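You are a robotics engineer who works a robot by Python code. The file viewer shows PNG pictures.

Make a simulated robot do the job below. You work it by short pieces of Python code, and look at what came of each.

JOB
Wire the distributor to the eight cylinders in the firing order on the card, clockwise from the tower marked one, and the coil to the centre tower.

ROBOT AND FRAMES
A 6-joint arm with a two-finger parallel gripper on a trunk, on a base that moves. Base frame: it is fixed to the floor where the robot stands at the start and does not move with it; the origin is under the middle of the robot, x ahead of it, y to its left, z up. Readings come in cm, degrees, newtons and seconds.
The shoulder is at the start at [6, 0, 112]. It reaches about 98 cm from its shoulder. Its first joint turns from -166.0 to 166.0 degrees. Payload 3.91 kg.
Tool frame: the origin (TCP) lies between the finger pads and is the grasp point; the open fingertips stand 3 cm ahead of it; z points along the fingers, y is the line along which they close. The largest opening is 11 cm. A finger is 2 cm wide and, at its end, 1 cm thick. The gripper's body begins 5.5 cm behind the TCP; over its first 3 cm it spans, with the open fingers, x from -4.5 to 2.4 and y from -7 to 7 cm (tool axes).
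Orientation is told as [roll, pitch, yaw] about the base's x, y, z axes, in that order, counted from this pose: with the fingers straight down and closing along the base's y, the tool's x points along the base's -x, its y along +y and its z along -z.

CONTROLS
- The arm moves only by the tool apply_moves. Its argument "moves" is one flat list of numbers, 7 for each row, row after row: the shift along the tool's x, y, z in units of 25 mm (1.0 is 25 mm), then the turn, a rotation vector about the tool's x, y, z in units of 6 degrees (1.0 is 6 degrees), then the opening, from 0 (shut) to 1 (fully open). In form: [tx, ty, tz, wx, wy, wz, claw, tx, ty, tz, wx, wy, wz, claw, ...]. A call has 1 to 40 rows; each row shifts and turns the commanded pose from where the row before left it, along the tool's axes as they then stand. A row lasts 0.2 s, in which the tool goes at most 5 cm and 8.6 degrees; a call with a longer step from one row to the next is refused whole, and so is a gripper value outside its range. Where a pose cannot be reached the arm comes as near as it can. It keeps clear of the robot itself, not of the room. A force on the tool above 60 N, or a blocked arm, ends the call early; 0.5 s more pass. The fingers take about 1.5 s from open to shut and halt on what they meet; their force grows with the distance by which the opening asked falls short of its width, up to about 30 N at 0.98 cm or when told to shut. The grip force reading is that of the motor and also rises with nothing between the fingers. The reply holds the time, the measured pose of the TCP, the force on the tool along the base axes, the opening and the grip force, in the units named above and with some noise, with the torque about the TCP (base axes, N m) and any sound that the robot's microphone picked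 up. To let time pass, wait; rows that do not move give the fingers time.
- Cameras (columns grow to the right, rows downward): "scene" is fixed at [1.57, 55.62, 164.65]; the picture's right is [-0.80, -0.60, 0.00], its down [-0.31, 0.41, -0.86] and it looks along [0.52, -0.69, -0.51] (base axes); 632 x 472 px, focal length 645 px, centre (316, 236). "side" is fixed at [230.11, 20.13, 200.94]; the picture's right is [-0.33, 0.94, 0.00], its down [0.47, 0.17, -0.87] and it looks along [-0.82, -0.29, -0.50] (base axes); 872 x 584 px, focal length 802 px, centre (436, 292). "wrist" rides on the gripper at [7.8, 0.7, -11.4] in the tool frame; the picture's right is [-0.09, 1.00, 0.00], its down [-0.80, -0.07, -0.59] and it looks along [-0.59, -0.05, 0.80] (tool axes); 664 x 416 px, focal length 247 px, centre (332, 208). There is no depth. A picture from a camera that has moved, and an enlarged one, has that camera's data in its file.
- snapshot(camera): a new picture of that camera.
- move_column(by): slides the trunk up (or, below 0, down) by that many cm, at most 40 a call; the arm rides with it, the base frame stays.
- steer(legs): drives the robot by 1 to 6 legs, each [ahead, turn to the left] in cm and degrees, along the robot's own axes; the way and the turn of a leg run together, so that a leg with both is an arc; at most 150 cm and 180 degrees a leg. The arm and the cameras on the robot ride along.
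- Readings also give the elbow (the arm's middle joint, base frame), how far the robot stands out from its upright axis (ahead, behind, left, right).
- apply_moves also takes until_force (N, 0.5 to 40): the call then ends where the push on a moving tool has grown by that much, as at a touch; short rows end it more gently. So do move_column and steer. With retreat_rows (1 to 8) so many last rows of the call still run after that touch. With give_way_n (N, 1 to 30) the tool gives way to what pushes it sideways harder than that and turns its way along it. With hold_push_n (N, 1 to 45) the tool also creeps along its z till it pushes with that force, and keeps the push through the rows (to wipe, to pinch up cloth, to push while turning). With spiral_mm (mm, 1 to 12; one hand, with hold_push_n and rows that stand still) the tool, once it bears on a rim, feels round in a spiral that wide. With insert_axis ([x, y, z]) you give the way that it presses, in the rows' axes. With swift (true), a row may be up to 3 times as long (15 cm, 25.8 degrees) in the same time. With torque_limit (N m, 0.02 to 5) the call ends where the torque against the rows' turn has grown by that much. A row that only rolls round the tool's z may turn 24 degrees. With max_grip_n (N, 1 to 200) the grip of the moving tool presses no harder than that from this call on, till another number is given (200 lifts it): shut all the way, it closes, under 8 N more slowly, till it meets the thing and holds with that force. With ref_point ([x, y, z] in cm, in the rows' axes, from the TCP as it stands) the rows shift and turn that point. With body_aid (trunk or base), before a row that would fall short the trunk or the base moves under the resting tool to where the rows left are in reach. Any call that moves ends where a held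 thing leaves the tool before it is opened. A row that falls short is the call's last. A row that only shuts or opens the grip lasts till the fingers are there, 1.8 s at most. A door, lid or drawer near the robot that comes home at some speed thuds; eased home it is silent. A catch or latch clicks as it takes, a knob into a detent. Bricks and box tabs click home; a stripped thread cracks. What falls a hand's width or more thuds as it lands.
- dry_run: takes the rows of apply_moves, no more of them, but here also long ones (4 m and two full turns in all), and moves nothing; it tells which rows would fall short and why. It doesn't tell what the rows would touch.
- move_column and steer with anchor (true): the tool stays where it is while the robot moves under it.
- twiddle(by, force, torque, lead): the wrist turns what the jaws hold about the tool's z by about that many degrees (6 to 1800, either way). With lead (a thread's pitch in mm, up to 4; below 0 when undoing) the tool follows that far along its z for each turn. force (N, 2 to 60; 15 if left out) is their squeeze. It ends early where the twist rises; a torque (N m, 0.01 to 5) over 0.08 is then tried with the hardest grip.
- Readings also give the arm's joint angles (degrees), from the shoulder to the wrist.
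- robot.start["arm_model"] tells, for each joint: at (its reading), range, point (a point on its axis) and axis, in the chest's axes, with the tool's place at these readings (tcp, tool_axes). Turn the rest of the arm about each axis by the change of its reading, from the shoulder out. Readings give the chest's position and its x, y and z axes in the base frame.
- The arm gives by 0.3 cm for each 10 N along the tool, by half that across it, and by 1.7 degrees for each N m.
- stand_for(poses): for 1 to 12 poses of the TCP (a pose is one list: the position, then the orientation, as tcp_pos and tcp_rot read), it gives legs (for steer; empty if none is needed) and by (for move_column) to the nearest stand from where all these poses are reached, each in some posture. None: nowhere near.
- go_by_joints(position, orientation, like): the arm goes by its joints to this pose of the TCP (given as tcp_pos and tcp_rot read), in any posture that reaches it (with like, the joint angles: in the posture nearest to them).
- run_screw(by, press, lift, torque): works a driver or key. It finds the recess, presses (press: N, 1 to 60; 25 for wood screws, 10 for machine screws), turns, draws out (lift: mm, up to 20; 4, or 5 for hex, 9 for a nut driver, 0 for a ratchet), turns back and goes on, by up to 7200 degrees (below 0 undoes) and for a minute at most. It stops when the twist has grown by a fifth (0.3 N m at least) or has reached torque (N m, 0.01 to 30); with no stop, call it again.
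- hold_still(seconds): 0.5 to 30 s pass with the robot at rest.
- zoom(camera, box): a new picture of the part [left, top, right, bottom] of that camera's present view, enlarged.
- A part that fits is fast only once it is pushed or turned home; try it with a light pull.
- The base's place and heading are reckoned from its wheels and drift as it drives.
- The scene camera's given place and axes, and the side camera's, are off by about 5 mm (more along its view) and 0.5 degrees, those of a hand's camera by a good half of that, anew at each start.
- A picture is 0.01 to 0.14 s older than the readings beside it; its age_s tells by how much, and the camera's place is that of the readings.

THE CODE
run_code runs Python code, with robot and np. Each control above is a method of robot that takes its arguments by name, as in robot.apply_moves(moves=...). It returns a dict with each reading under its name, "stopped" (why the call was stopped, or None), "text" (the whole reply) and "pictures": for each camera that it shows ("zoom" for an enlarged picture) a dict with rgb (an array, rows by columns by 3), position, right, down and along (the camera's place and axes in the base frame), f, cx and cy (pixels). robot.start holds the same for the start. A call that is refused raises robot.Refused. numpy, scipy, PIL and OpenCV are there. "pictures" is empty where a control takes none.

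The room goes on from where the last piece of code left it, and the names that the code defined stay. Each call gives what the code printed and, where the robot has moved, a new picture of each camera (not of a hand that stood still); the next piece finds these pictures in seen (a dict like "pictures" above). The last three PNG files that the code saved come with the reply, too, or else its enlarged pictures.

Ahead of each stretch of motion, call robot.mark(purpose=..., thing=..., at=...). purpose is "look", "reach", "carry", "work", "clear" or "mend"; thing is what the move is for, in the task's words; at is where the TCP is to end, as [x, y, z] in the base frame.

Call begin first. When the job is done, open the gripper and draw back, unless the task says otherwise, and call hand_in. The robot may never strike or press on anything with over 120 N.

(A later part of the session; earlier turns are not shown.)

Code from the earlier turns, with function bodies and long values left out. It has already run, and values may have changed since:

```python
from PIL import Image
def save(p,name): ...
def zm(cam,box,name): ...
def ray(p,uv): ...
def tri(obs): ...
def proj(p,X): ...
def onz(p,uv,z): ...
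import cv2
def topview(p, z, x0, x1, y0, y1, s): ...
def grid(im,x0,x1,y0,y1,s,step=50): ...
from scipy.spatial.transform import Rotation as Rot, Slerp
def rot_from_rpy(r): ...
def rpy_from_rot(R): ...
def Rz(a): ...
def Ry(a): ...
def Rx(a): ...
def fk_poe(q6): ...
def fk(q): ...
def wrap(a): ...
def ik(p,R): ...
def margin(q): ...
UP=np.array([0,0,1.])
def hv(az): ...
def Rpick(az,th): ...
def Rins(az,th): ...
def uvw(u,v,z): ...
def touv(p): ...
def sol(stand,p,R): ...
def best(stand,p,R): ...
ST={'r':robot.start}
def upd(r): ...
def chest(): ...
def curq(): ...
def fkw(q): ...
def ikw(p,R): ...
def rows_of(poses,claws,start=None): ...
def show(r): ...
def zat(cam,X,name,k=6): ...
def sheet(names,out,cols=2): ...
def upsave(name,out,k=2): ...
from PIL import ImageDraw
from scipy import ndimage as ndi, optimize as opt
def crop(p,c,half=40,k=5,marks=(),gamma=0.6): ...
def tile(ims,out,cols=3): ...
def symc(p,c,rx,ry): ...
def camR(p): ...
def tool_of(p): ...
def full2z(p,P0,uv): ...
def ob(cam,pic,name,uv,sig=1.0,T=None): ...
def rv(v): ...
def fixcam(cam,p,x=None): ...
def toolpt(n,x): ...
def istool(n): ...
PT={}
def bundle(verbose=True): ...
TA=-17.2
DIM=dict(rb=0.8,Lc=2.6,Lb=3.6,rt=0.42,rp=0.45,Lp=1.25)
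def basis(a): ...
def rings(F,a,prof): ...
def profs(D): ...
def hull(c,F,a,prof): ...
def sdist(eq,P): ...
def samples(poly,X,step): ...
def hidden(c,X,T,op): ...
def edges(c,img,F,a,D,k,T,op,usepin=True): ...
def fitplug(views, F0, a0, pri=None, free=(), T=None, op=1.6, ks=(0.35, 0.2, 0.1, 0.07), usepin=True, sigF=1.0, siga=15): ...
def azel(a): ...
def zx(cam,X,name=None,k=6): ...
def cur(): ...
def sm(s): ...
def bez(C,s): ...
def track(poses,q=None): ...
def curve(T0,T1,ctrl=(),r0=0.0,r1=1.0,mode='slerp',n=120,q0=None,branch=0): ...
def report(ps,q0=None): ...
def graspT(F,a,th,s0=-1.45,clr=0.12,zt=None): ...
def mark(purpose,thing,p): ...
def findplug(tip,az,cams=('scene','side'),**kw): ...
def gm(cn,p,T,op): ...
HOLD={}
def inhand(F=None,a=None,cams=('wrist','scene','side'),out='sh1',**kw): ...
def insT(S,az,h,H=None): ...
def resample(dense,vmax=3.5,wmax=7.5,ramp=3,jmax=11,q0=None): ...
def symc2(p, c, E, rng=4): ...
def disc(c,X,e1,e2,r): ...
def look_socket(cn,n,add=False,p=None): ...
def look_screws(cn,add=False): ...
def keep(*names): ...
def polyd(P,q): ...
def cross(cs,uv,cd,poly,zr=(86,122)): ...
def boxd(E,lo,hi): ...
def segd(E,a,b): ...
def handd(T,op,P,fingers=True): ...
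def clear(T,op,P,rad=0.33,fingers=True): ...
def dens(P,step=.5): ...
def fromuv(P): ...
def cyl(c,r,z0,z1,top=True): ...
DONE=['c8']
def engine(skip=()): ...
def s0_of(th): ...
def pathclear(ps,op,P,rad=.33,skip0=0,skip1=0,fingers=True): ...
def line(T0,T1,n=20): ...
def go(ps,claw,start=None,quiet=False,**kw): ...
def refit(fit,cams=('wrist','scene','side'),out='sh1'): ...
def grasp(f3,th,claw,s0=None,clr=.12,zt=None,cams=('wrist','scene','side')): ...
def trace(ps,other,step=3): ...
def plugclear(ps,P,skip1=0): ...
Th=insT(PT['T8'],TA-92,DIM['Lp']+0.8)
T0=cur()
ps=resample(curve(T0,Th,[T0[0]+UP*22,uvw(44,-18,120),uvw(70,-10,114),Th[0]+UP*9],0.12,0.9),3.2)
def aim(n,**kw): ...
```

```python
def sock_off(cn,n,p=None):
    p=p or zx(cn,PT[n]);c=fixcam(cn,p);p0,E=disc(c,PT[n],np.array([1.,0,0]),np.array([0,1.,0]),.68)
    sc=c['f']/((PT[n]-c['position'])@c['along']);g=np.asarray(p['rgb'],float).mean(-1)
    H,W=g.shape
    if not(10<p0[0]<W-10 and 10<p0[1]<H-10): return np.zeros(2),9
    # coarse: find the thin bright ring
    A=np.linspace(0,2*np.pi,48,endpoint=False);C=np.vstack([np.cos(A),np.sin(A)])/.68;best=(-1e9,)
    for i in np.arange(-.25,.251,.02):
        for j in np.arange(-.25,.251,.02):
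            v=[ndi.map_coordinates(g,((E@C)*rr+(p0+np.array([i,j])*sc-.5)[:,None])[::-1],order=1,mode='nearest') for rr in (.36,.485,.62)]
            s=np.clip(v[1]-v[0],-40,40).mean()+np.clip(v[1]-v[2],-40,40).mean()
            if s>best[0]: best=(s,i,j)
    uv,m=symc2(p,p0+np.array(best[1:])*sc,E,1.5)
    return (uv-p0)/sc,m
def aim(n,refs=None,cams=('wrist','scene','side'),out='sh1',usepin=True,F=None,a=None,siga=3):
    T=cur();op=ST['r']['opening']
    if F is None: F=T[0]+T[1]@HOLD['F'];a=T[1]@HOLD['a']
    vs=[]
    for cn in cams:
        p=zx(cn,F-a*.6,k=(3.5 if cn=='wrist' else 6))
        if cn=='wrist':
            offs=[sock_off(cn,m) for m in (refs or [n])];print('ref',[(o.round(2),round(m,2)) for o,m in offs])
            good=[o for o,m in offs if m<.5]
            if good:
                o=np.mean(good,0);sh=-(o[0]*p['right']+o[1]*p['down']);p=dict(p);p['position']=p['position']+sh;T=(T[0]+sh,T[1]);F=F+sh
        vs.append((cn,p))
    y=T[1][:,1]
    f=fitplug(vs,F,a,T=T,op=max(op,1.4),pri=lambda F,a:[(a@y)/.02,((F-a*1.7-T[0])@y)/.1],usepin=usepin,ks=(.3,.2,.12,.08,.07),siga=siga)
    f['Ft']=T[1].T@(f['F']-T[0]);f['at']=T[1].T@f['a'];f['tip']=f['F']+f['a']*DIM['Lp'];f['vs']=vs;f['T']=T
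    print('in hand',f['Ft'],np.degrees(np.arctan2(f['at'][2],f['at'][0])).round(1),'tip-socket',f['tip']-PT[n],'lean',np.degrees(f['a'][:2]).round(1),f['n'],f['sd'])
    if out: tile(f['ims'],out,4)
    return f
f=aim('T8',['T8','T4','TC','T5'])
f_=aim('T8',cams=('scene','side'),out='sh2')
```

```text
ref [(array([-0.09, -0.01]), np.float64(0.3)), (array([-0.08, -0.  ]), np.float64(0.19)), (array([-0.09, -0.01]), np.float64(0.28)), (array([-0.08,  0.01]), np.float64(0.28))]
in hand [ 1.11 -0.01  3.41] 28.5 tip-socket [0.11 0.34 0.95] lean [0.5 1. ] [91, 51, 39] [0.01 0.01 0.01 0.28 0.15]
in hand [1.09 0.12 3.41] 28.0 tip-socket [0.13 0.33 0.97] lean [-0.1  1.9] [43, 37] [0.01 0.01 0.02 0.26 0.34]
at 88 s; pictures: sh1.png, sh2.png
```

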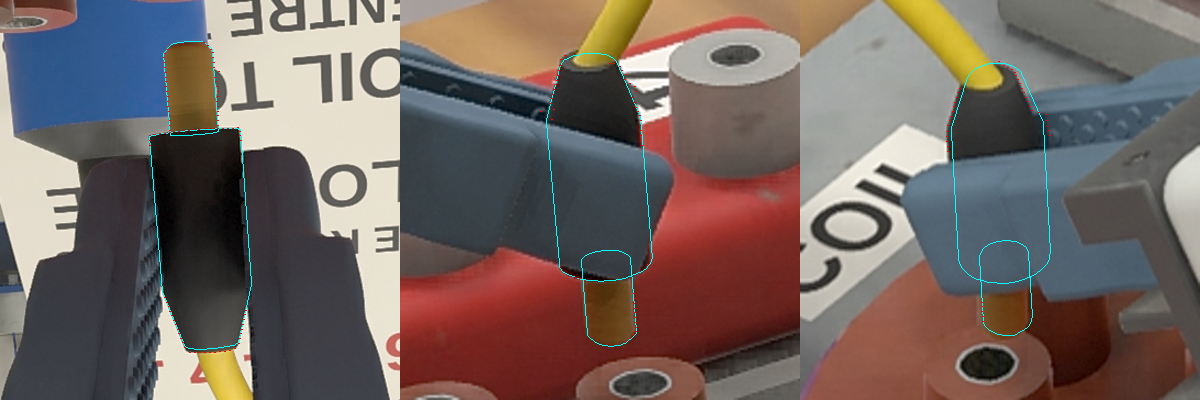

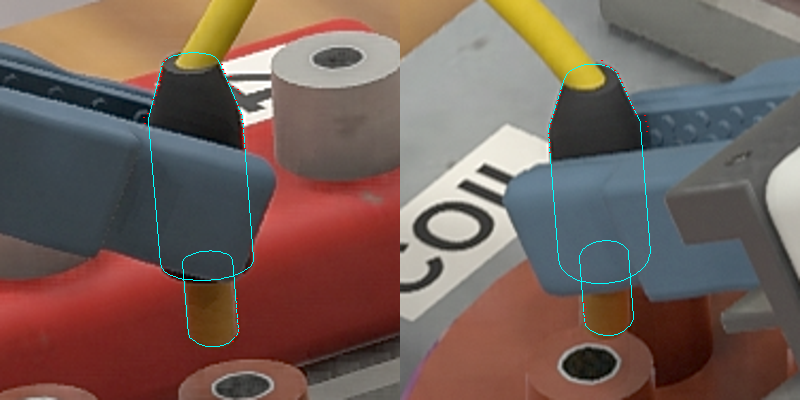

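```python
def align(f,n,h=.3):
    T0=cur();tipm=f['tip']+(T0[0]-f['T'][0]);d=PT[n]+UP*h-f['tip'];v=np.cross(f['a'],-UP)
    if np.linalg.norm(v)<np.radians(.5): v=v*0
    k=max(3,int(np.ceil(np.linalg.norm(d)/.5)),int(np.degrees(np.linalg.norm(v))/2));ps=[]
    for i in range(1,k+1):
        s=i/k;a=min(1,s*1.35);Rr=Rot.from_rotvec(v*a).as_matrix()
        ps.append((tipm+d*np.array([a,a,s])+Rr@(T0[0]-tipm),Rr@T0[1]))
    HOLD.update(F=f['Ft'],a=f['at'])
    return go(ps,0,start=T0)
def push(f,n,thing,over=.55):
    T0=cur();d=PT[n]-f['tip'];lat=d*np.array([1,1,0]);h=-d[2];HOLD.update(F=f['Ft'],a=f['at'])
    ps=[(T0[0]+lat-UP*z,T0[1]) for z in (h*.2,h*.8,h+.25,h+.5)]
    mark('work',thing,T0[0]+lat-UP*(h+DIM['Lp']))
    r=go(ps,0,start=T0,until_force=7)
    if r['stopped'] or r['ft_force'][2]>5: print('RESISTS EARLY');return False
    T1=ps[-1];rest=DIM['Lp']-.5+over
    ps=[(T1[0]-UP*rest*s,T1[1]) for s in (.2,.4,.6,.75,.9,1)]
    r=go(ps,0,start=T1,until_force=30)
    ok='snap' in str(r.get('heard'))
    if ok: DONE.append(n)
    g=inhand(usepin=False,siga=2);print('face',g['F']-PT[n],azel(g['a']),'SNAP' if ok else 'NO SNAP')
    return ok
align(f,'T8');f=aim('T8',['T8','T4','TC','T5'],out='sh2')
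if np.linalg.norm((f['tip']-PT['T8'])[:2])<.2: push(f,'T8','push plug into the tower for cylinder 8')
```

```text
t 89.0 stop None err [ 0.11 -0.04 -0.02] [0.05 0.01 0.03] F [-0.4, 0.0, -0.5] Tq [0.01, -0.03, 0.0] open 1.34 30.1 None
ref [(array([ 0.06, -0.02]), np.float64(1.41)), (array([ 0.07, -0.02]), np.float64(0.36)), (array([ 0.06, -0.02]), np.float64(0.34)), (array([ 0.07, -0.01]), np.float64(0.57))]
in hand [ 1.12 -0.01  3.4 ] 28.6 tip-socket [-0.02  0.03  0.29] lean [ 0. -0.] [89, 49, 40] [0.01 0.01 0.01 0.31 0.16]
t 90.1 stop None err [-0.05 -0.09  0.23] [-0.29  0.19 -0.09] F [-1.5, -0.1, 2.7] Tq [-0.09, 0.1, -0.03] open 1.34 30.1 None
t 91.6 stop None err [-0.18 -0.11  0.56] [-0.92  0.44 -0.17] F [-4.0, -1.7, 12.5] Tq [-0.36, 0.19, -0.05] open 1.34 29.9 snap
in hand F [1.23 0.   3.24] tilt 28.1 yaw -0.3 sd [0.02 0.03 0.01 0.66 0.4 ] [57, 39, 33]
face [-0.07  0.01  0.01] [-119.9  -89.5] SNAP
at 92 s; pictures: scene, wrist, side, sh2.png, sh1.png
```

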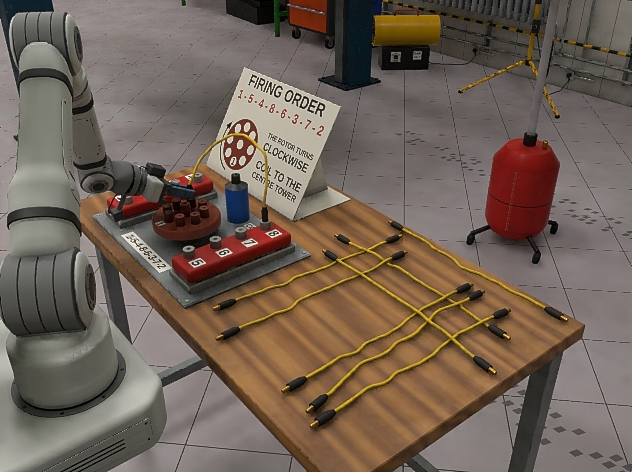

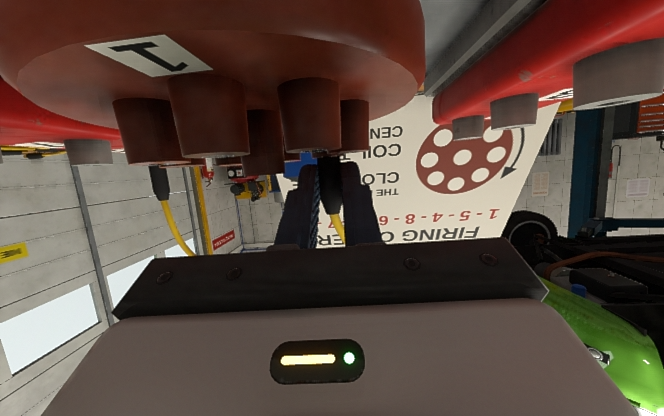

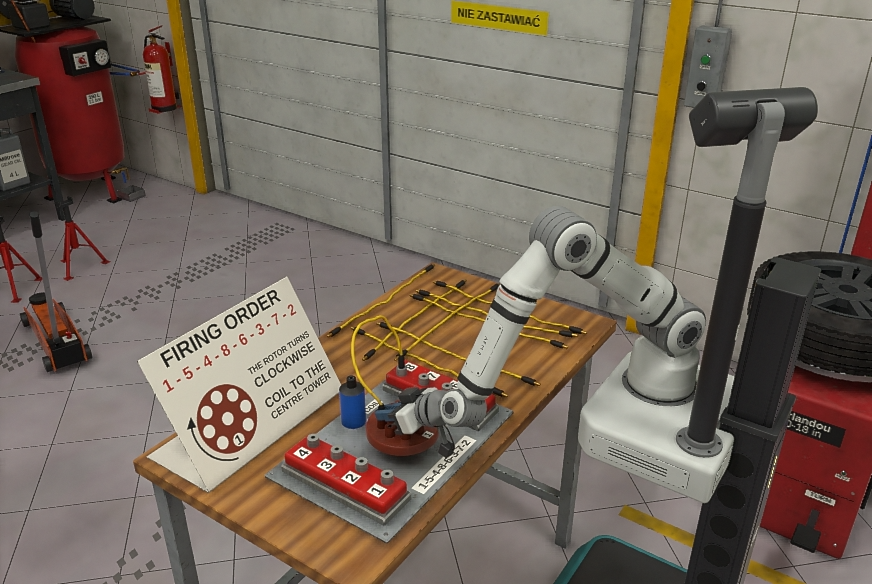

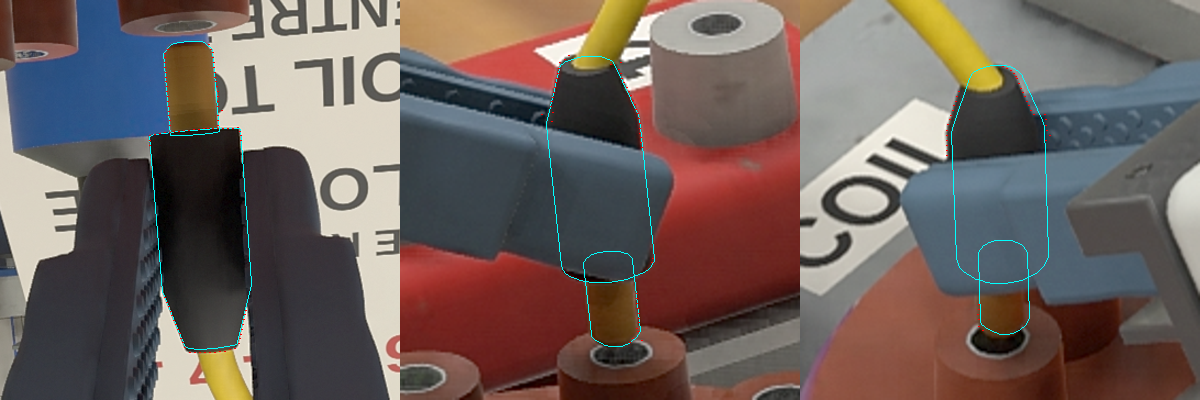

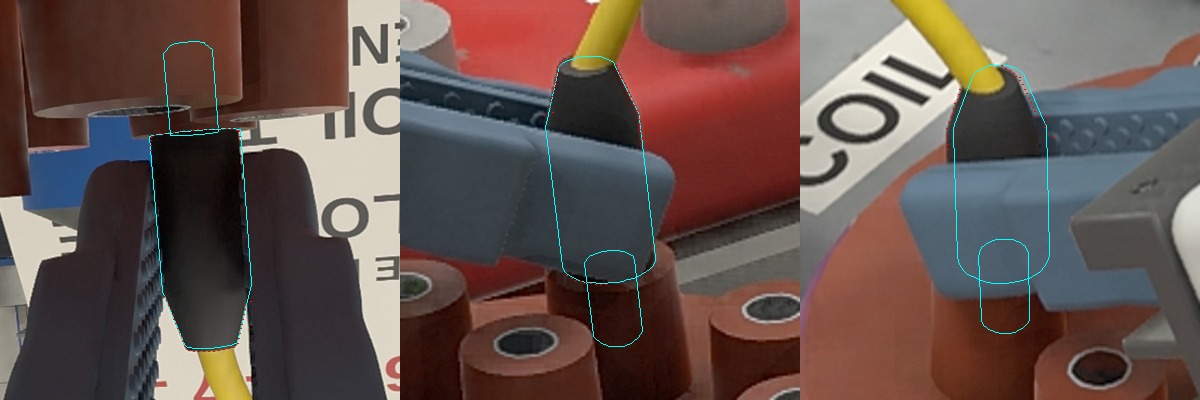

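```python
def ymask(p):
    a=np.asarray(p['rgb'],float);R,G,B=a[...,0],a[...,1],a[...,2]
    return ndi.binary_opening((G>0.755*R)&(G<1.02*R)&(B<0.45*G)&(R>55))
def sdf(m): return ndi.distance_transform_edt(~m)-ndi.distance_transform_edt(m)
def cordviews(X,ks=2.6,kd=3.4,wrist=False):
    vs=[('scene',zx('scene',X,k=ks)),('side',zx('side',X,k=kd))]
    if wrist: vs.append(('wrist',robot.snapshot(camera='wrist')['pictures']['wrist']))
    return vs
CL=39.5
def arch(A,B,lean,n=26,ta=UP,tb=UP,L=CL):
    d=B-A;s=np.cross(UP,d);s/=np.linalg.norm(s);up=np.cos(np.radians(lean))*UP+np.sin(np.radians(lean))*s
    lo,hi=0,40
    for _ in range(14):
        h=(lo+hi)/2;P=np.array([bez([A,A+ta*h*.35+up*h*.15,A+d*.2+up*h,A+d*.8+up*h*(1 if tb is UP else .5),B+tb*h*.35+up*h*.15*(tb is UP),B],t) for t in np.linspace(0,1,50)]);l=np.linalg.norm(np.diff(P,axis=0),axis=1).sum()
        lo,hi=(h,hi) if l<L else (lo,h)
    return eq(P,n)
def eq(P,n):
    L=np.r_[0,np.cumsum(np.linalg.norm(np.diff(P,axis=0),axis=1))];t=np.linspace(0,L[-1],n);return np.c_[[np.interp(t,L,P[:,k]) for k in range(3)]].T
def fitcord(vs,inits,exclude=(),scales=(3,1,.4),anchor=0.0):
    cs=[fixcam(cn,p) for cn,p in vs];Ds=[]
    for c,(cn,p) in zip(cs,vs):
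        m=ymask(p).astype(np.uint8)
        for P in exclude:
            sc=c['f']/((P.mean(0)-c['position'])@c['along']);cv2.polylines(m,[proj(c,P).round().astype(np.int32)],False,0,max(2,int(sc*1.0)))
        Ds.append(ndi.gaussian_filter(sdf(m>0),1.0))
    out=[]
    for P0 in inits:
        n=len(P0);A,B=P0[0],P0[-1];x=P0[1:-1].ravel();seg=CL/(n-1)
        sp=np.zeros((0,))
        for s in scales:
            def res(x,raw=False):
                P=np.vstack([A,x.reshape(-1,3),B]);M=np.vstack([P[1:-1],(P[1:]+P[:-1])/2]);o=[]
                for c,D in zip(cs,Ds):
                    uv=proj(c,M);sc=c['f']/((M-c['position'])@c['along']);d=ndi.map_coordinates(D,[uv[:,1]-.5,uv[:,0]-.5],order=1,mode='nearest')/sc+.33
                    d=np.maximum(d,0);o.append(np.sqrt(np.log1p((d/s)**2))*(1 if not raw else 1))
                if raw: return np.concatenate(o)
                return np.concatenate(o+[(np.linalg.norm(np.diff(P,axis=0),axis=1)-seg)/.15,np.diff(P,2,axis=0).ravel()/.55,np.diff(P,3,axis=0).ravel()/.6,anchor*(P-P0).ravel()])
            x=opt.least_squares(res,x,max_nfev=12).x
        out.append((float((res(x)**2).sum()),np.vstack([A,x.reshape(-1,3),B])))
    out.sort(key=lambda o:o[0]);return out[0][1],[round(o[0]) for o in out]
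def drawcords(vs,cords,out):
    ims=[]
    for cn,p in vs:
        c=fixcam(cn,p);im=Image.fromarray(np.asarray(p['rgb']).astype(np.uint8));d=ImageDraw.Draw(im)
        for k,P in cords.items():
            ok=(P-c['position'])@c['along']>1;uv=proj(c,P[ok])
            for q in uv: d.ellipse([q[0]-1.5,q[1]-1.5,q[0]+1.5,q[1]+1.5],fill=(0,255,255))
            if len(uv): d.text(tuple(uv[len(uv)//2]+[3,-12]),str(k),fill=(255,0,255))
        ims.append(im)
    tile(ims,out,2)
CORD={};ENG=uvw(70,-22,101)
def top(n): return PT[n]+UP*3.5
import time;t0=time.time()
vs=cordviews(ENG);P,sc=fitcord(vs,[arch(top('c8'),top('T8'),l) for l in (-50,-25,0,25)]);CORD['8']=P;print(sc,time.time()-t0,touv(P)[::3].round(1))
drawcords(vs,CORD,'sh2')
fit=findplug(PT['G0'],TA+3);print(touv(fit['F']));tile(fit['ims'],'sh1')
```

```text
[19, 19, 24, 127] 6.6019978523254395 [[ 59.4 -28.3  97.4]
 [ 59.8 -29.2 102.1]
 [ 61.4 -30.6 106.5]
 [ 65.2 -31.1 109.1]
 [ 69.9 -31.  110.1]
 [ 74.4 -29.5 109.2]
 [ 77.6 -27.  106.6]
 [ 78.9 -23.9 103.2]
 [ 78.2 -20.8  99.6]]
F [ 73.04 -43.62  87.14] [-16.6  -0.2] sd [0.01 0.03 0.03 0.72 0.82] [91, 58]
[ 48.63 -37.47  87.14]
at 92 s; pictures: sh2.png, sh1.png
```

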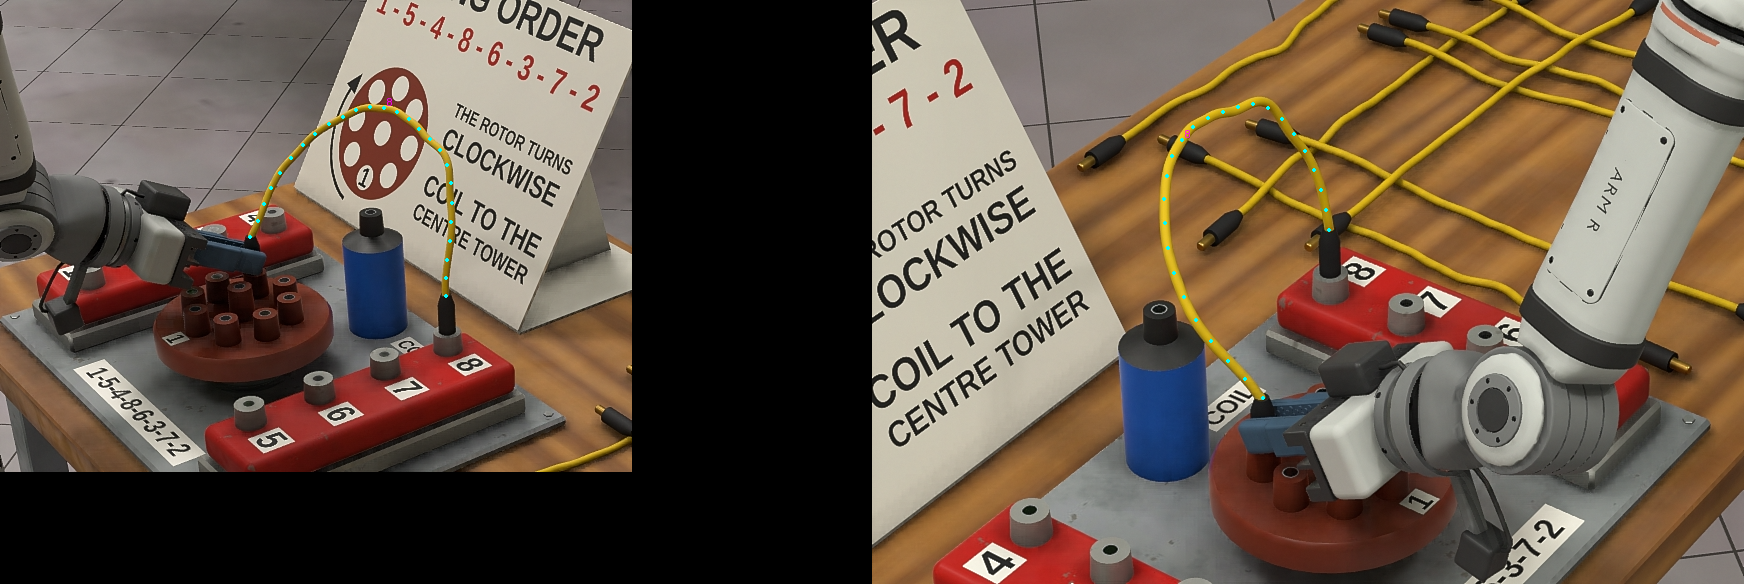

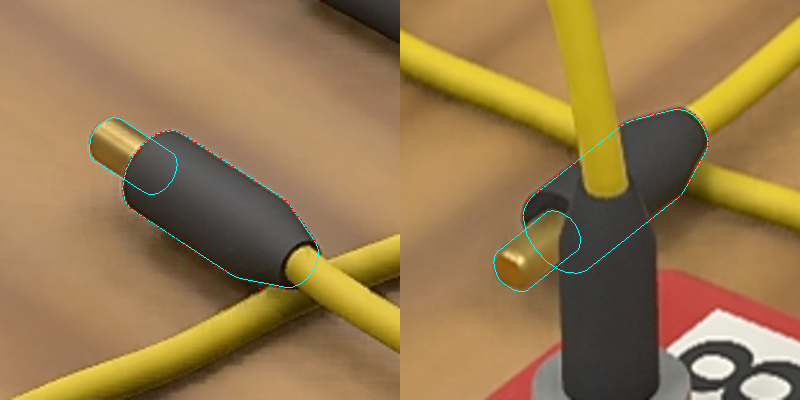

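```python
def Hn(th):
    s,c=np.sin(np.radians(th)),np.cos(np.radians(th));a=np.array([c,0,s]);n=np.array([s,0,-c])
    return dict(F=np.array([-.97,0,3])-a*s0_of(th)+n*.63,a=a)
def cords(skip=()): return np.vstack([dens(P) for k,P in CORD.items() if k not in skip])
def survey(n,th,azs,H=None,skip=()):
    for az in azs:
        T=insT(PT[n],TA+az,0,H or Hn(th));s=ikw(*T)
        print(n,th,az,'eng',clear(T,2.3,engine([n]),0),'noF',clear(T,2.3,engine(),0,False),'cord',clear(T,2.3,cords(skip)),s[0].round(0) if s else None)
survey('coil',30,(-170,-160,-150,-140,-130,-75,-60))
survey('coil',45,(-160,-150,-75))
survey('c6',55,(-120,-105,-90));survey('c6',45,(-105,-90));survey('T6',30,(-100,-90,-80))
survey('c4',30,(-130,-115,-100,-90,-70));survey('c3',30,(-130,-115,-90));survey('c1',30,(-115,-90));survey('c5',45,(-120,-105,-90));survey('c5',30,(-120,-105,-90));survey('c7',45,(-135,-60,-45,-20,0))
```

```text
coil 30 -170 eng (2.9, 'fing') noF (4.1, 'cam') cord (1.3, 'fing') None
coil 30 -160 eng (2.9, 'fing') noF (4.1, 'body') cord (0.4, 'fing') [-50.  76.  29. -51. 107. 120.]
coil 30 -150 eng (2.9, 'fing') noF (3.0, 'body') cord (-0.4, 'fing') [-52.  67.  49. -54.  95. 123.]
coil 30 -140 eng (2.8, 'body') noF (2.8, 'body') cord (-0.8, 'fing') [-52.  61.  62. -58.  84. 124.]
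coil 30 -130 eng (2.9, 'fing') noF (3.1, 'body') cord (-0.3, 'body') [-53.  55.  73. -64.  74. 125.]
coil 30 -75 eng (2.8, 'body') noF (2.8, 'body') cord (1.3, 'body') [ -44.   38.  111. -132.   35.  153.]
coil 30 -60 eng (2.9, 'fing') noF (3.2, 'body') cord (3.1, 'body') [ -38.   36.  114. -165.   31.  171.]
coil 45 -160 eng (2.9, 'fing') noF (5.5, 'body') cord (-0.3, 'fing') [-48.  67.  41. -39.  96. 123.]
coil 45 -150 eng (2.9, 'fing') noF (4.9, 'body') cord (-1.0, 'fing') [-49.  61.  53. -42.  86. 120.]
coil 45 -75 eng (2.9, 'fing') noF (4.9, 'body') cord (1.4, 'fing') [-42.  36. 104. -94.  19. 114.]
c6 55 -120 eng (2.2, 'fing') noF (5.9, 'body') cord (11.1, 'fing') [-48.  29. 124. -65.  39. 135.]
c6 55 -105 eng (2.2, 'fing') noF (6.4, 'body') cord (11.6, 'fing') [-46.  26. 130. -81.  31. 136.]
c6 55 -90 eng (2.2, 'fing') noF (6.4, 'body') cord (12.1, 'fing') [ -43.   24.  135. -103.   24.  142.]
c6 45 -105 eng (2.2, 'fing') noF (5.3, 'body') cord (11.6, 'fing') [-50.  29. 133. -94.  40. 153.]
c6 45 -90 eng (2.2, 'fing') noF (5.3, 'body') cord (12.0, 'fing') [ -46.   26.  139. -119.   36.  161.]
T6 30 -100 eng (-0.3, 'fing') noF (3.3, 'body') cord (-0.1, 'fing') [-59.  43. 109. -92.  54. 147.]
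T6 30 -90 eng (0.2, 'fing') noF (3.3, 'body') cord (0.4, 'fing') [ -57.   41.  115. -106.   50.  153.]
T6 30 -80 eng (0.4, 'fing') noF (3.3, 'body') cord (0.9, 'fing') [ -55.   39.  120. -122.   47.  159.]
c4 30 -130 eng (2.0, 'fing') noF (3.5, 'body') cord (10.5, 'body') None
c4 30 -115 eng (2.2, 'fing') noF (2.3, 'cam') cord (8.3, 'body') [-61.  70.  49. -65.  73. 115.]
c4 30 -100 eng (1.0, 'cam') noF (1.0, 'cam') cord (6.1, 'body') [-60.  62.  68. -76.  57. 121.]
c4 30 -90 eng (-0.7, 'cam') noF (-0.7, 'cam') cord (4.8, 'body') [-59.  58.  78. -87.  48. 125.]
c4 30 -70 eng (2.0, 'cam') noF (2.0, 'cam') cord (2.1, 'body') [ -55.   52.   90. -117.   34.  141.]
c3 30 -130 eng (2.0, 'fing') noF (3.5, 'body') cord (10.1, 'fing') [-65.  77.  36. -57.  91. 117.]
c3 30 -115 eng (2.2, 'fing') noF (2.3, 'cam') cord (10.0, 'fing') [-66.  65.  61. -64.  74. 122.]
c3 30 -90 eng (1.2, 'cam') noF (1.2, 'cam') cord (7.4, 'body') [-64.  54.  85. -87.  52. 131.]
c1 30 -115 eng (2.2, 'fing') noF (6.5, 'body') cord (14.9, 'fing') [-76.  59.  73. -60.  78. 133.]
c1 30 -90 eng (2.2, 'fing') noF (7.7, 'body') cord (14.2, 'fing') [-76.  50.  95. -82.  58. 139.]
c5 45 -120 eng (2.2, 'fing') noF (8.3, 'body') cord (16.1, 'body') [-60.  29. 132. -72.  48. 154.]
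c5 45 -105 eng (2.2, 'fing') noF (8.4, 'body') cord (17.8, 'body') [-59.  26. 139. -90.  43. 159.]
c5 45 -90 eng (2.2, 'fing') noF (8.3, 'body') cord (18.4, 'fing') [ -55.   24.  145. -114.   40.  166.]
c5 30 -120 eng (2.2, 'fing') noF (7.1, 'body') cord (16.4, 'body') [-65.  36. 131. -78.  62. 165.]
c5 30 -105 eng (2.2, 'fing') noF (7.3, 'body') cord (17.9, 'fing') [-64.  34. 140. -96.  59. 172.]
c5 30 -90 eng (2.2, 'fing') noF (7.7, 'body') cord (18.3, 'fing') [ -61.   32.  148. -118.   60.  180.]
c7 45 -135 eng (2.2, 'fing') noF (2.8, 'cam') cord (4.6, 'fing') [-46.  39. 110. -61.  54. 139.]
c7 45 -60 eng (2.2, 'fing') noF (5.3, 'body') cord (5.0, 'fing') [ -27.   27.  136.  176.   28. -179.]
c7 45 -45 eng (2.2, 'fing') noF (5.6, 'body') cord (4.6, 'fing') [ -20.   28.  134.  144.   29. -165.]
c7 45 -20 eng (2.2, 'fing') noF (6.8, 'body') cord (4.2, 'fing') [ -12.   31.  126.   98.   37. -147.]
c7 45 0 eng (2.2, 'fing') noF (5.8, 'body') cord (3.5, 'fing') [ -10.   36.  116.   72.   47. -140.]
at 92 s; pictures: none, as the robot has not moved
```

```python
def plan_leave(fit,th,ctrl,back=3,r0=.05,r1=.8,s0=None,mode='slerp',pre=(3,2),op=(2.2,3.2),last=(6,8),skip=(),first=(12,2),extra=None):
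    Tg=graspT(fit['F'],fit['a'],th,s0_of(th) if s0 is None else s0);Tpre=(Tg[0]-Tg[1][:,2]*pre[0]+UP*pre[1],Tg[1])
    Tc=ST['cmd'];Tm=cur();Trel=(Tc[0]+(Tm[0]-Tc[0])*np.array([.5,.5,1])+UP*.08,Tc[1]);z=Trel[1][:,2];Tb=(Trel[0]-z*back,Trel[1])
    d=line(Trel,Tb,8)[:-1]+curve(Tb,Tpre,[Trel[0]-z*first[0]+UP*first[1],*ctrl,Tpre[0]-Tg[1][:,2]*last[0]+UP*last[1]],r0,r1,mode=mode)
    ps=resample(d);ok=report(ps)
    ops=np.array([op[0] if np.linalg.norm(p-Trel[0])<8 else op[1] for p,_ in ps])
    print('cords',pathclear(ps,ops,cords(skip),skip0=3),'engine',pathclear(ps,ops,engine(),0,skip0=3),'end cords',clear(Tg,op[1],cords(skip)),'end eng',clear(Tg,op[1],engine(),0))
    print(track(ps).round(0)[::5].tolist())
    return dict(Tc=Tc,Trel=Trel,Tb=Tb,ps=ps,ops=ops,Tg=Tg,th=th,fit=fit,ok=ok)
def do_leave(pl,thing0,thing1,cams=('wrist','scene','side')):
    mark('clear',thing0,pl['Tb'][0])
    go([pl['Trel'],pl['Trel']],[0,pl['ops'][0]/11],start=pl['Tc'])
    mark('reach',thing1,pl['Tg'][0])
    r=go(pl['ps'],pl['ops']/11,start=pl['Trel'])
    return refit(pl['fit'],cams)
pl=plan_leave(fit,55,[uvw(48,-8,110)],s0=-1.45,first=(10,5),last=(5,8),r0=.1,r1=.9)
```

```text
rows 31 margin 15.1 min|q5| 11.7 max dq [ 5.  6.  7. 11.  7. 10.] end [ 8. 58. 81. 60. 69. 44.]
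cords ((5.7, 'fing'), 3) engine ((5.1, 'fing'), 3) end cords (15.6, 'fing') end eng (8.4, 'fing')
[[-62.0, 42.0, 111.0, -99.0, 53.0, 150.0], [-59.0, 21.0, 128.0, -91.0, 43.0, 151.0], [-36.0, 11.0, 132.0, -58.0, 15.0, 125.0], [-27.0, 11.0, 130.0, -4.0, 12.0, 73.0], [-10.0, 17.0, 122.0, 44.0, 31.0, 31.0], [6.0, 38.0, 101.0, 55.0, 61.0, 37.0], [8.0, 58.0, 81.0, 60.0, 69.0, 44.0]]
at 92 s; pictures: none, as the robot has not moved
```

```python
pl=plan_leave(fit,55,[uvw(48,-8,110)],s0=-1.45,first=(10,5),last=(5,8),r0=.1,r1=.9,mode='joint')
if pl['ok']: f3=do_leave(pl,'lead for cylinder 8, distributor end','lead for cylinder 6, cylinder end')
```

```text
rows 31 margin 22.5 min|q5| 53.2 max dq [4. 5. 4. 9. 2. 6.] end [ 8. 58. 81. 60. 69. 44.]
cords ((5.2, 'body'), 17) engine ((5.1, 'fing'), 3) end cords (15.6, 'fing') end eng (8.4, 'fing')
[[-62.0, 42.0, 111.0, -99.0, 53.0, 150.0], [-63.0, 29.0, 119.0, -75.0, 59.0, 135.0], [-49.0, 29.0, 107.0, -42.0, 70.0, 111.0], [-30.0, 33.0, 96.0, -14.0, 79.0, 92.0], [-10.0, 38.0, 89.0, 14.0, 81.0, 76.0], [5.0, 45.0, 89.0, 45.0, 74.0, 56.0], [8.0, 58.0, 81.0, 60.0, 69.0, 44.0]]
t 92.3 stop None err [-0.04  0.   -0.06] [ 0.    0.16 -0.11] F [0.2, -0.5, -0.3] Tq [0.0, 0.05, -0.03] open 2.14 0.0 None
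t 99.0 stop None err [-0.14  0.04  0.36] [ 0.22  0.22 -0.18] F [0.2, -0.1, -0.2] Tq [-0.01, -0.02, -0.01] open 3.16 0.0 None
moved [0.05 0.06 0.09] F [ 73.09 -43.56  87.23] [-16.2   0.7] [112, 89, 59] [0.01 0.01 0.02 0.18 0.49]
at 99 s; pictures: scene, wrist, side, sh1.png, wz.png
```

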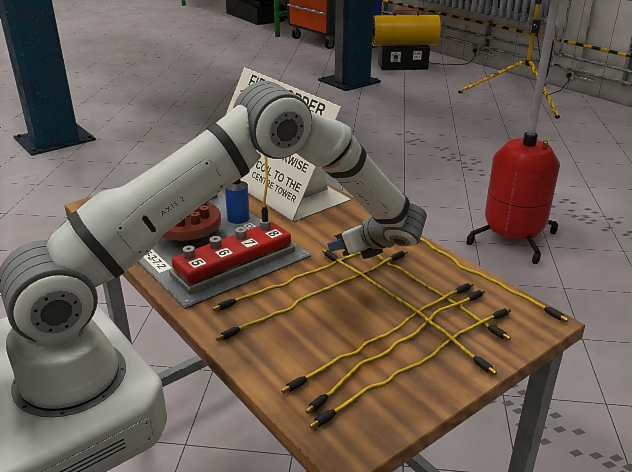

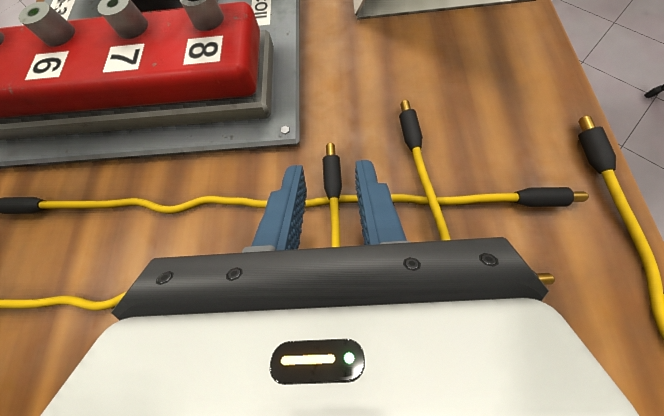

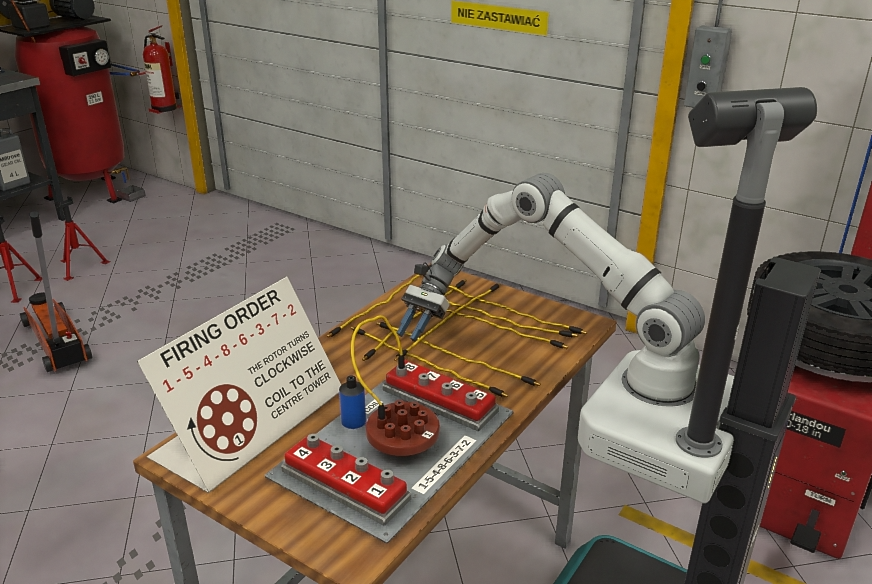

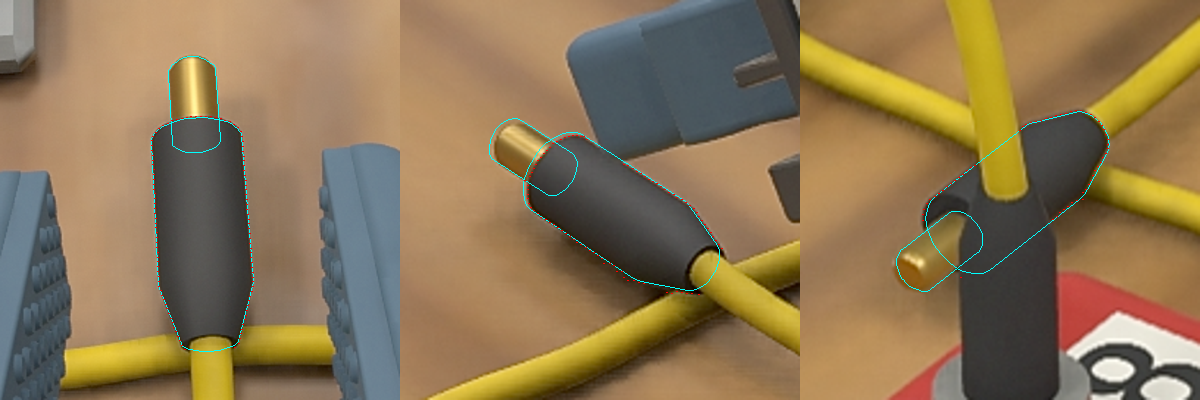

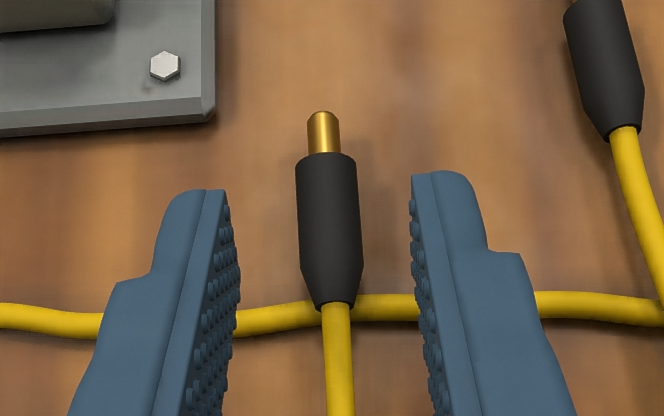

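```python
f=grasp(f3,55,3.2/11,s0=-1.5)
def plan_carry(n,az,ctrl,other=None,r0=.08,r1=.88,mode='joint',lift=16,drop=10,h=.9,skip=(),vmax=3.2,last=None,verbose=True):
    Th=insT(PT[n],TA+az,DIM['Lp']+h);T0=cur()
    ps=resample(curve(T0,Th,[T0[0]+UP*lift,*ctrl,Th[0]+UP*drop+(0 if last is None else last)],r0,r1,mode=mode),vmax);ok=report(ps)
    print('cords',pathclear(ps,1.4,cords(skip)),'engine',pathclear(ps,1.4,engine(),0),'plug-eng',plugclear(ps,engine(),2),'plug-cords',plugclear(ps,cords(skip)))
    Te=insT(PT[n],TA+az,0);print('seated: eng',clear(Te,2.2,engine([n]),0),'cords',clear(Te,2.2,cords(skip)),ikw(*Te)[0].round(0))
    if other is not None and verbose: trace(ps,other,4)
    return dict(ps=ps,n=n,az=az,Te=Te,ok=ok)
def do_carry(pc,thing,refs=None,**kw):
    mark('carry',thing,pc['Te'][0]);r=go(pc['ps'],0)
    return aim(pc['n'],refs,**kw)
pc=plan_carry('c6',-105,[uvw(48,-20,108)],other=uvw(15,-32,87),lift=13)
```

```text
t 101.4 stop None err [ 0.18 -0.07 -0.22] [-0.17 -0.01 -0.06] F [-0.5, 0.0, -1.0] Tq [-0.04, -0.02, -0.01] open 3.16 0.1 None
open 1.38 30.5 [-0.8, 0.7, -0.2]
in hand F [0.57 0.02 3.64] tilt 53.4 yaw 0.2 sd [0.01 0.01 0.03 0.28 1.03] [47, 1, 24]
moved [-0.06  0.07  0.07] [-16.4   1.6]
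rows 24 margin 16.5 min|q5| 32.8 max dq [ 3.  3.  5. 10.  5.  9.] end [-47.  23. 130. -78.  33. 133.]
cords ((4.3, 'body'), 13) engine ((2.6, 'fing'), 23) plug-eng (3.5, 21) plug-cords (9.7, 7)
seated: eng (2.2, 'fing') cords (11.4, 'fing') [-47.  26. 131. -83.  32. 139.]
[ 49. -37.  88.] pin az/el 1 2 tool 1 -35 span 31 other in tool [-15.  -6. -26.]
[ 49. -34.  95.] pin az/el 13 -12 tool 21 -48 span 32 other in tool [-27.  -7. -15.]
[ 49. -29.  98.] pin az/el 34 -34 tool 66 -65 span 34 other in tool [-33.  -7.   2.]
[ 49. -25. 101.] pin az/el 59 -56 tool 145 -71 span 37 other in tool [-30.  -9.  19.]
[ 51. -21. 102.] pin az/el 90 -76 tool -150 -63 span 42 other in tool [-22. -19.  30.]
[ 58. -17. 101.] pin az/el 126 -90 tool -106 -54 span 49 other in tool [-15. -37.  27.]
[ 59. -15.  96.] pin az/el -76 -90 tool -105 -53 span 49 other in tool [-19. -39.  23.]
at 102 s; pictures: scene, wrist, side, sh1.png
```

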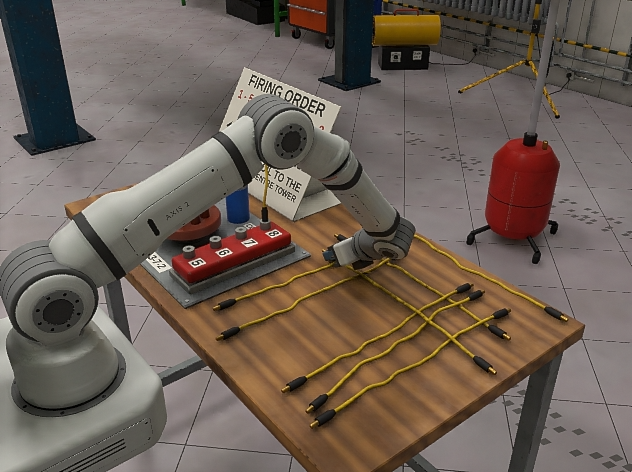

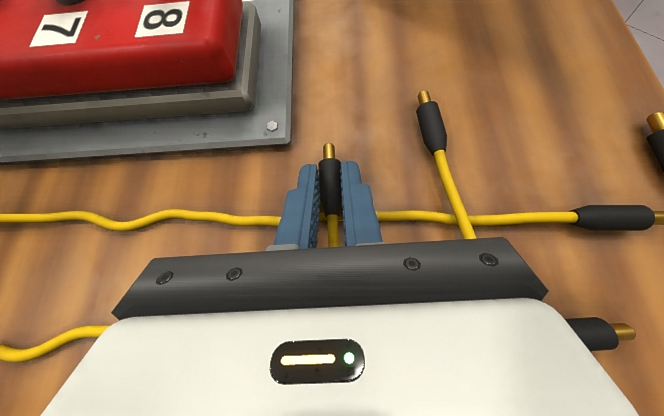

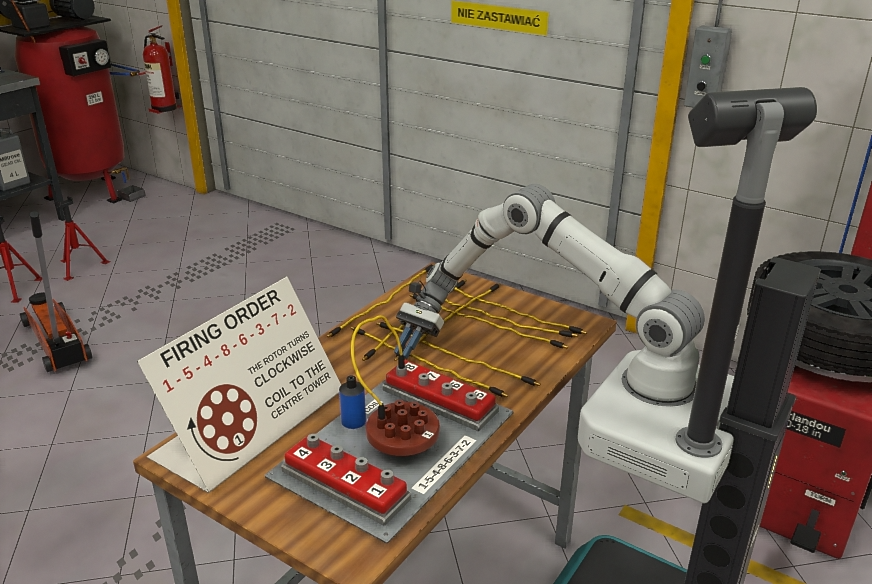

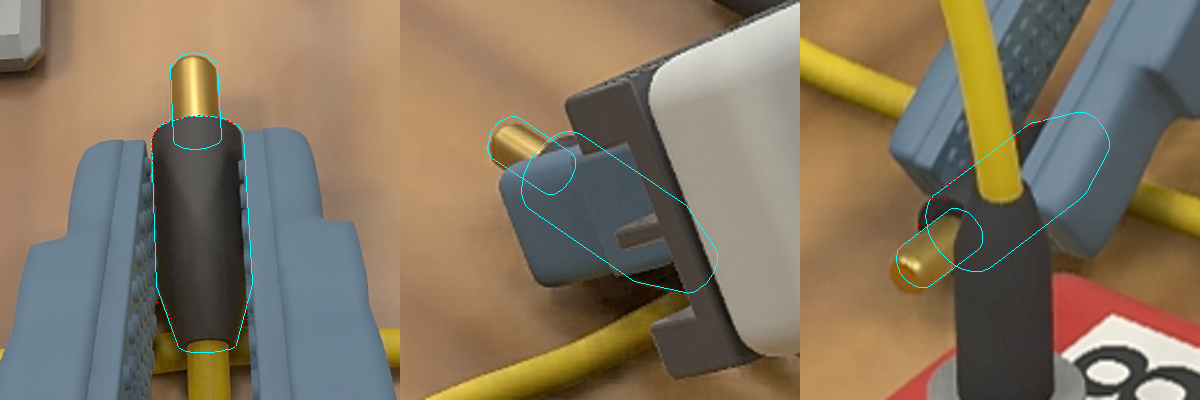

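```python
f=do_carry(pc,'lead for cylinder 6, cylinder end',['c6','c7','c5'])
f_=aim('c6',cams=('scene','side'),out='sh2',F=f['F'],a=f['a'])
```

```text
t 104.3 stop stopped in row 9: the held thing left the tool; the commanded pose is now the measured one err [-17.95 -13.75   0.37] [ 44.73 -52.86 -58.94] F [0.9, 0.0, 0.8] Tq [0.0, 0.0, 0.01] open 0.01 23.7 thud
ref [(array([0., 0.]), 9), (array([0., 0.]), 9), (array([0., 0.]), 9)]
in hand [-0.24 -0.05  3.69] 68.3 tip-socket [-14.46 -11.49   1.78] lean [42.8 -3.7] [1, 33, 12] [0.03 0.03 0.03 1.07 0.92]
in hand [-0.24 -0.14  3.74] 68.7 tip-socket [-14.43 -11.33   1.76] lean [42.9 -1.3] [32, 11] [0.04 0.04 0.03 1.51 1.06]
at 104 s; pictures: scene, wrist, side, sh1.png, sh2.png
```

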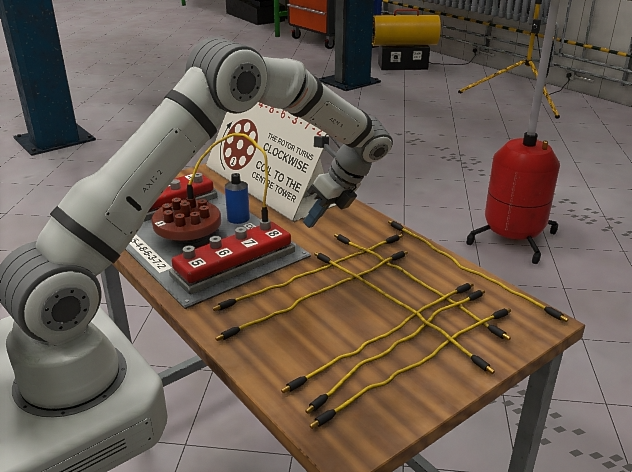

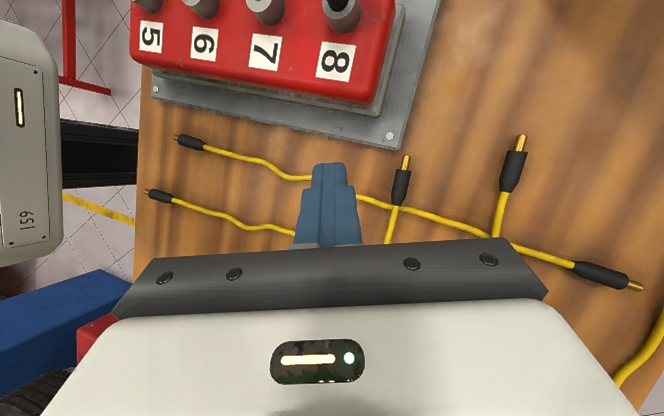

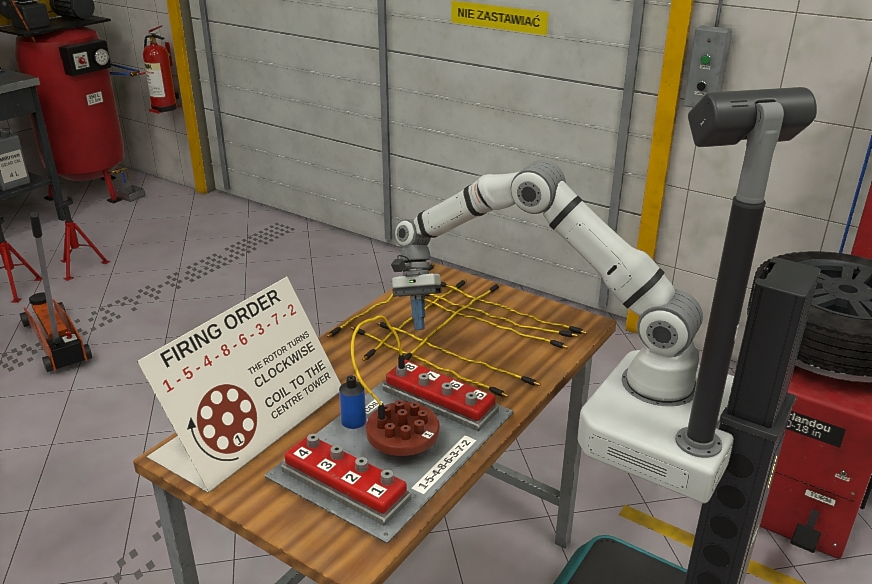

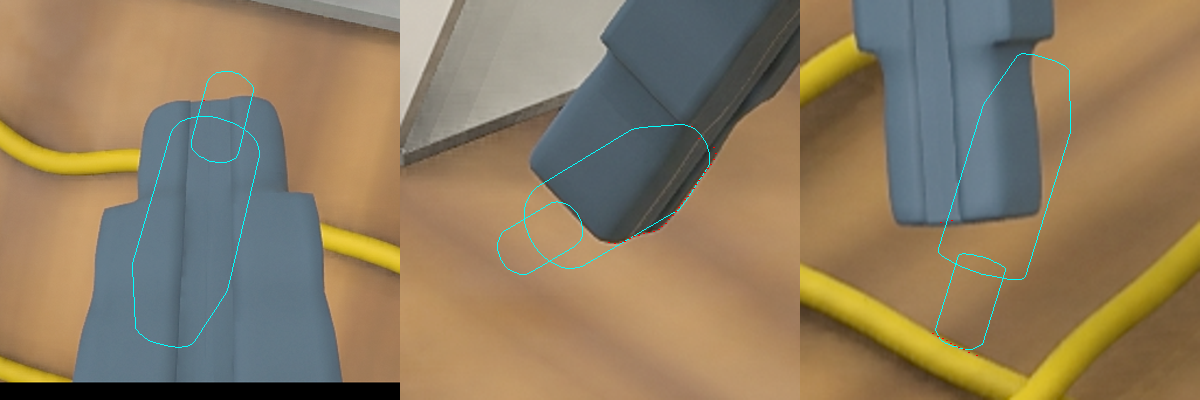

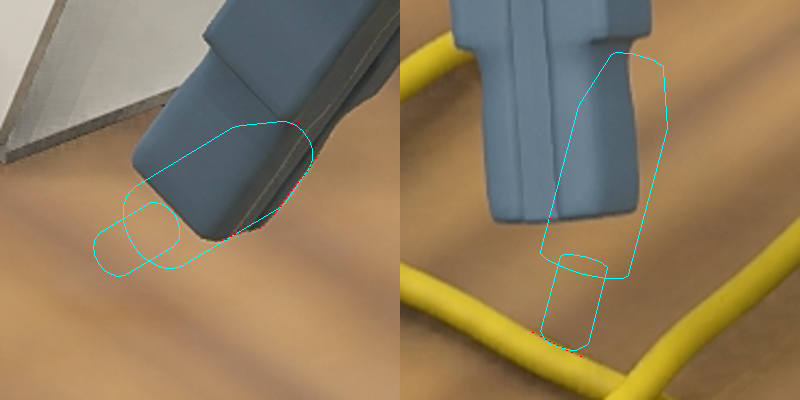

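```python
c=fixcam('wrist',seen['wrist']);tip=onz(c,(406,155),86.9);rear=onz(c,(398,205),87.0);print(touv(tip),np.linalg.norm(tip-rear),azel(tip-rear))
fit=findplug(tip,azel(tip-rear)[0],cams=('wrist','scene','side'),T=cur(),op=0.1);print(touv(fit['F']));tile(fit['ims'],'sh1')
a=zx('scene',uvw(25,-35,86),k=2.5);save(a,'a.png')
print(ST['r']['text'])
```

```text
[ 50.67 -35.22  86.9 ] 4.988723639696209 [-10.4  -5.7]
F [ 74.19 -41.84  87.02] [-13.4  -4.4] sd [0.01 0.01 0.02 0.17 0.52] [121, 74, 56]
[ 49.21 -35.43  87.02]
t: 104.3
tcp_pos: [72.73, -38.22, 99.53]
tcp_rot: [-16.2, 27.5, 172.8]
ft_force: [0.9, 0.0, 0.8]
wrist_torque: [0.0, 0.0, 0.01]
opening: 0.01
grip_force: 23.7
joint angles: [-3.4, 47.9, 0.0, 78.6, 25.1, 75.8, 68.9]
elbow: [70.33, -11.68, 136.09]
joints allow a turn about the tool's z of: [100.0, -240.0]
trunk travel left (down, up): [-54.5, 6.5]
robot x, y, heading: [79.45, 25.31, -106.8]
stands out: [75.8, 26.0, 26.3, 26.3]
chest position: [79.51, 25.48, 112.02]
chest axes: [[-0.287, -0.9579, 0.0001], [0.9579, -0.287, -0.0007], [0.0007, -0.0001, 1.0]]
heard: thud
stopped in row 9: the held thing left the tool; the commanded pose is now the measured one
at 104 s; pictures: sh1.png, a.png
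```

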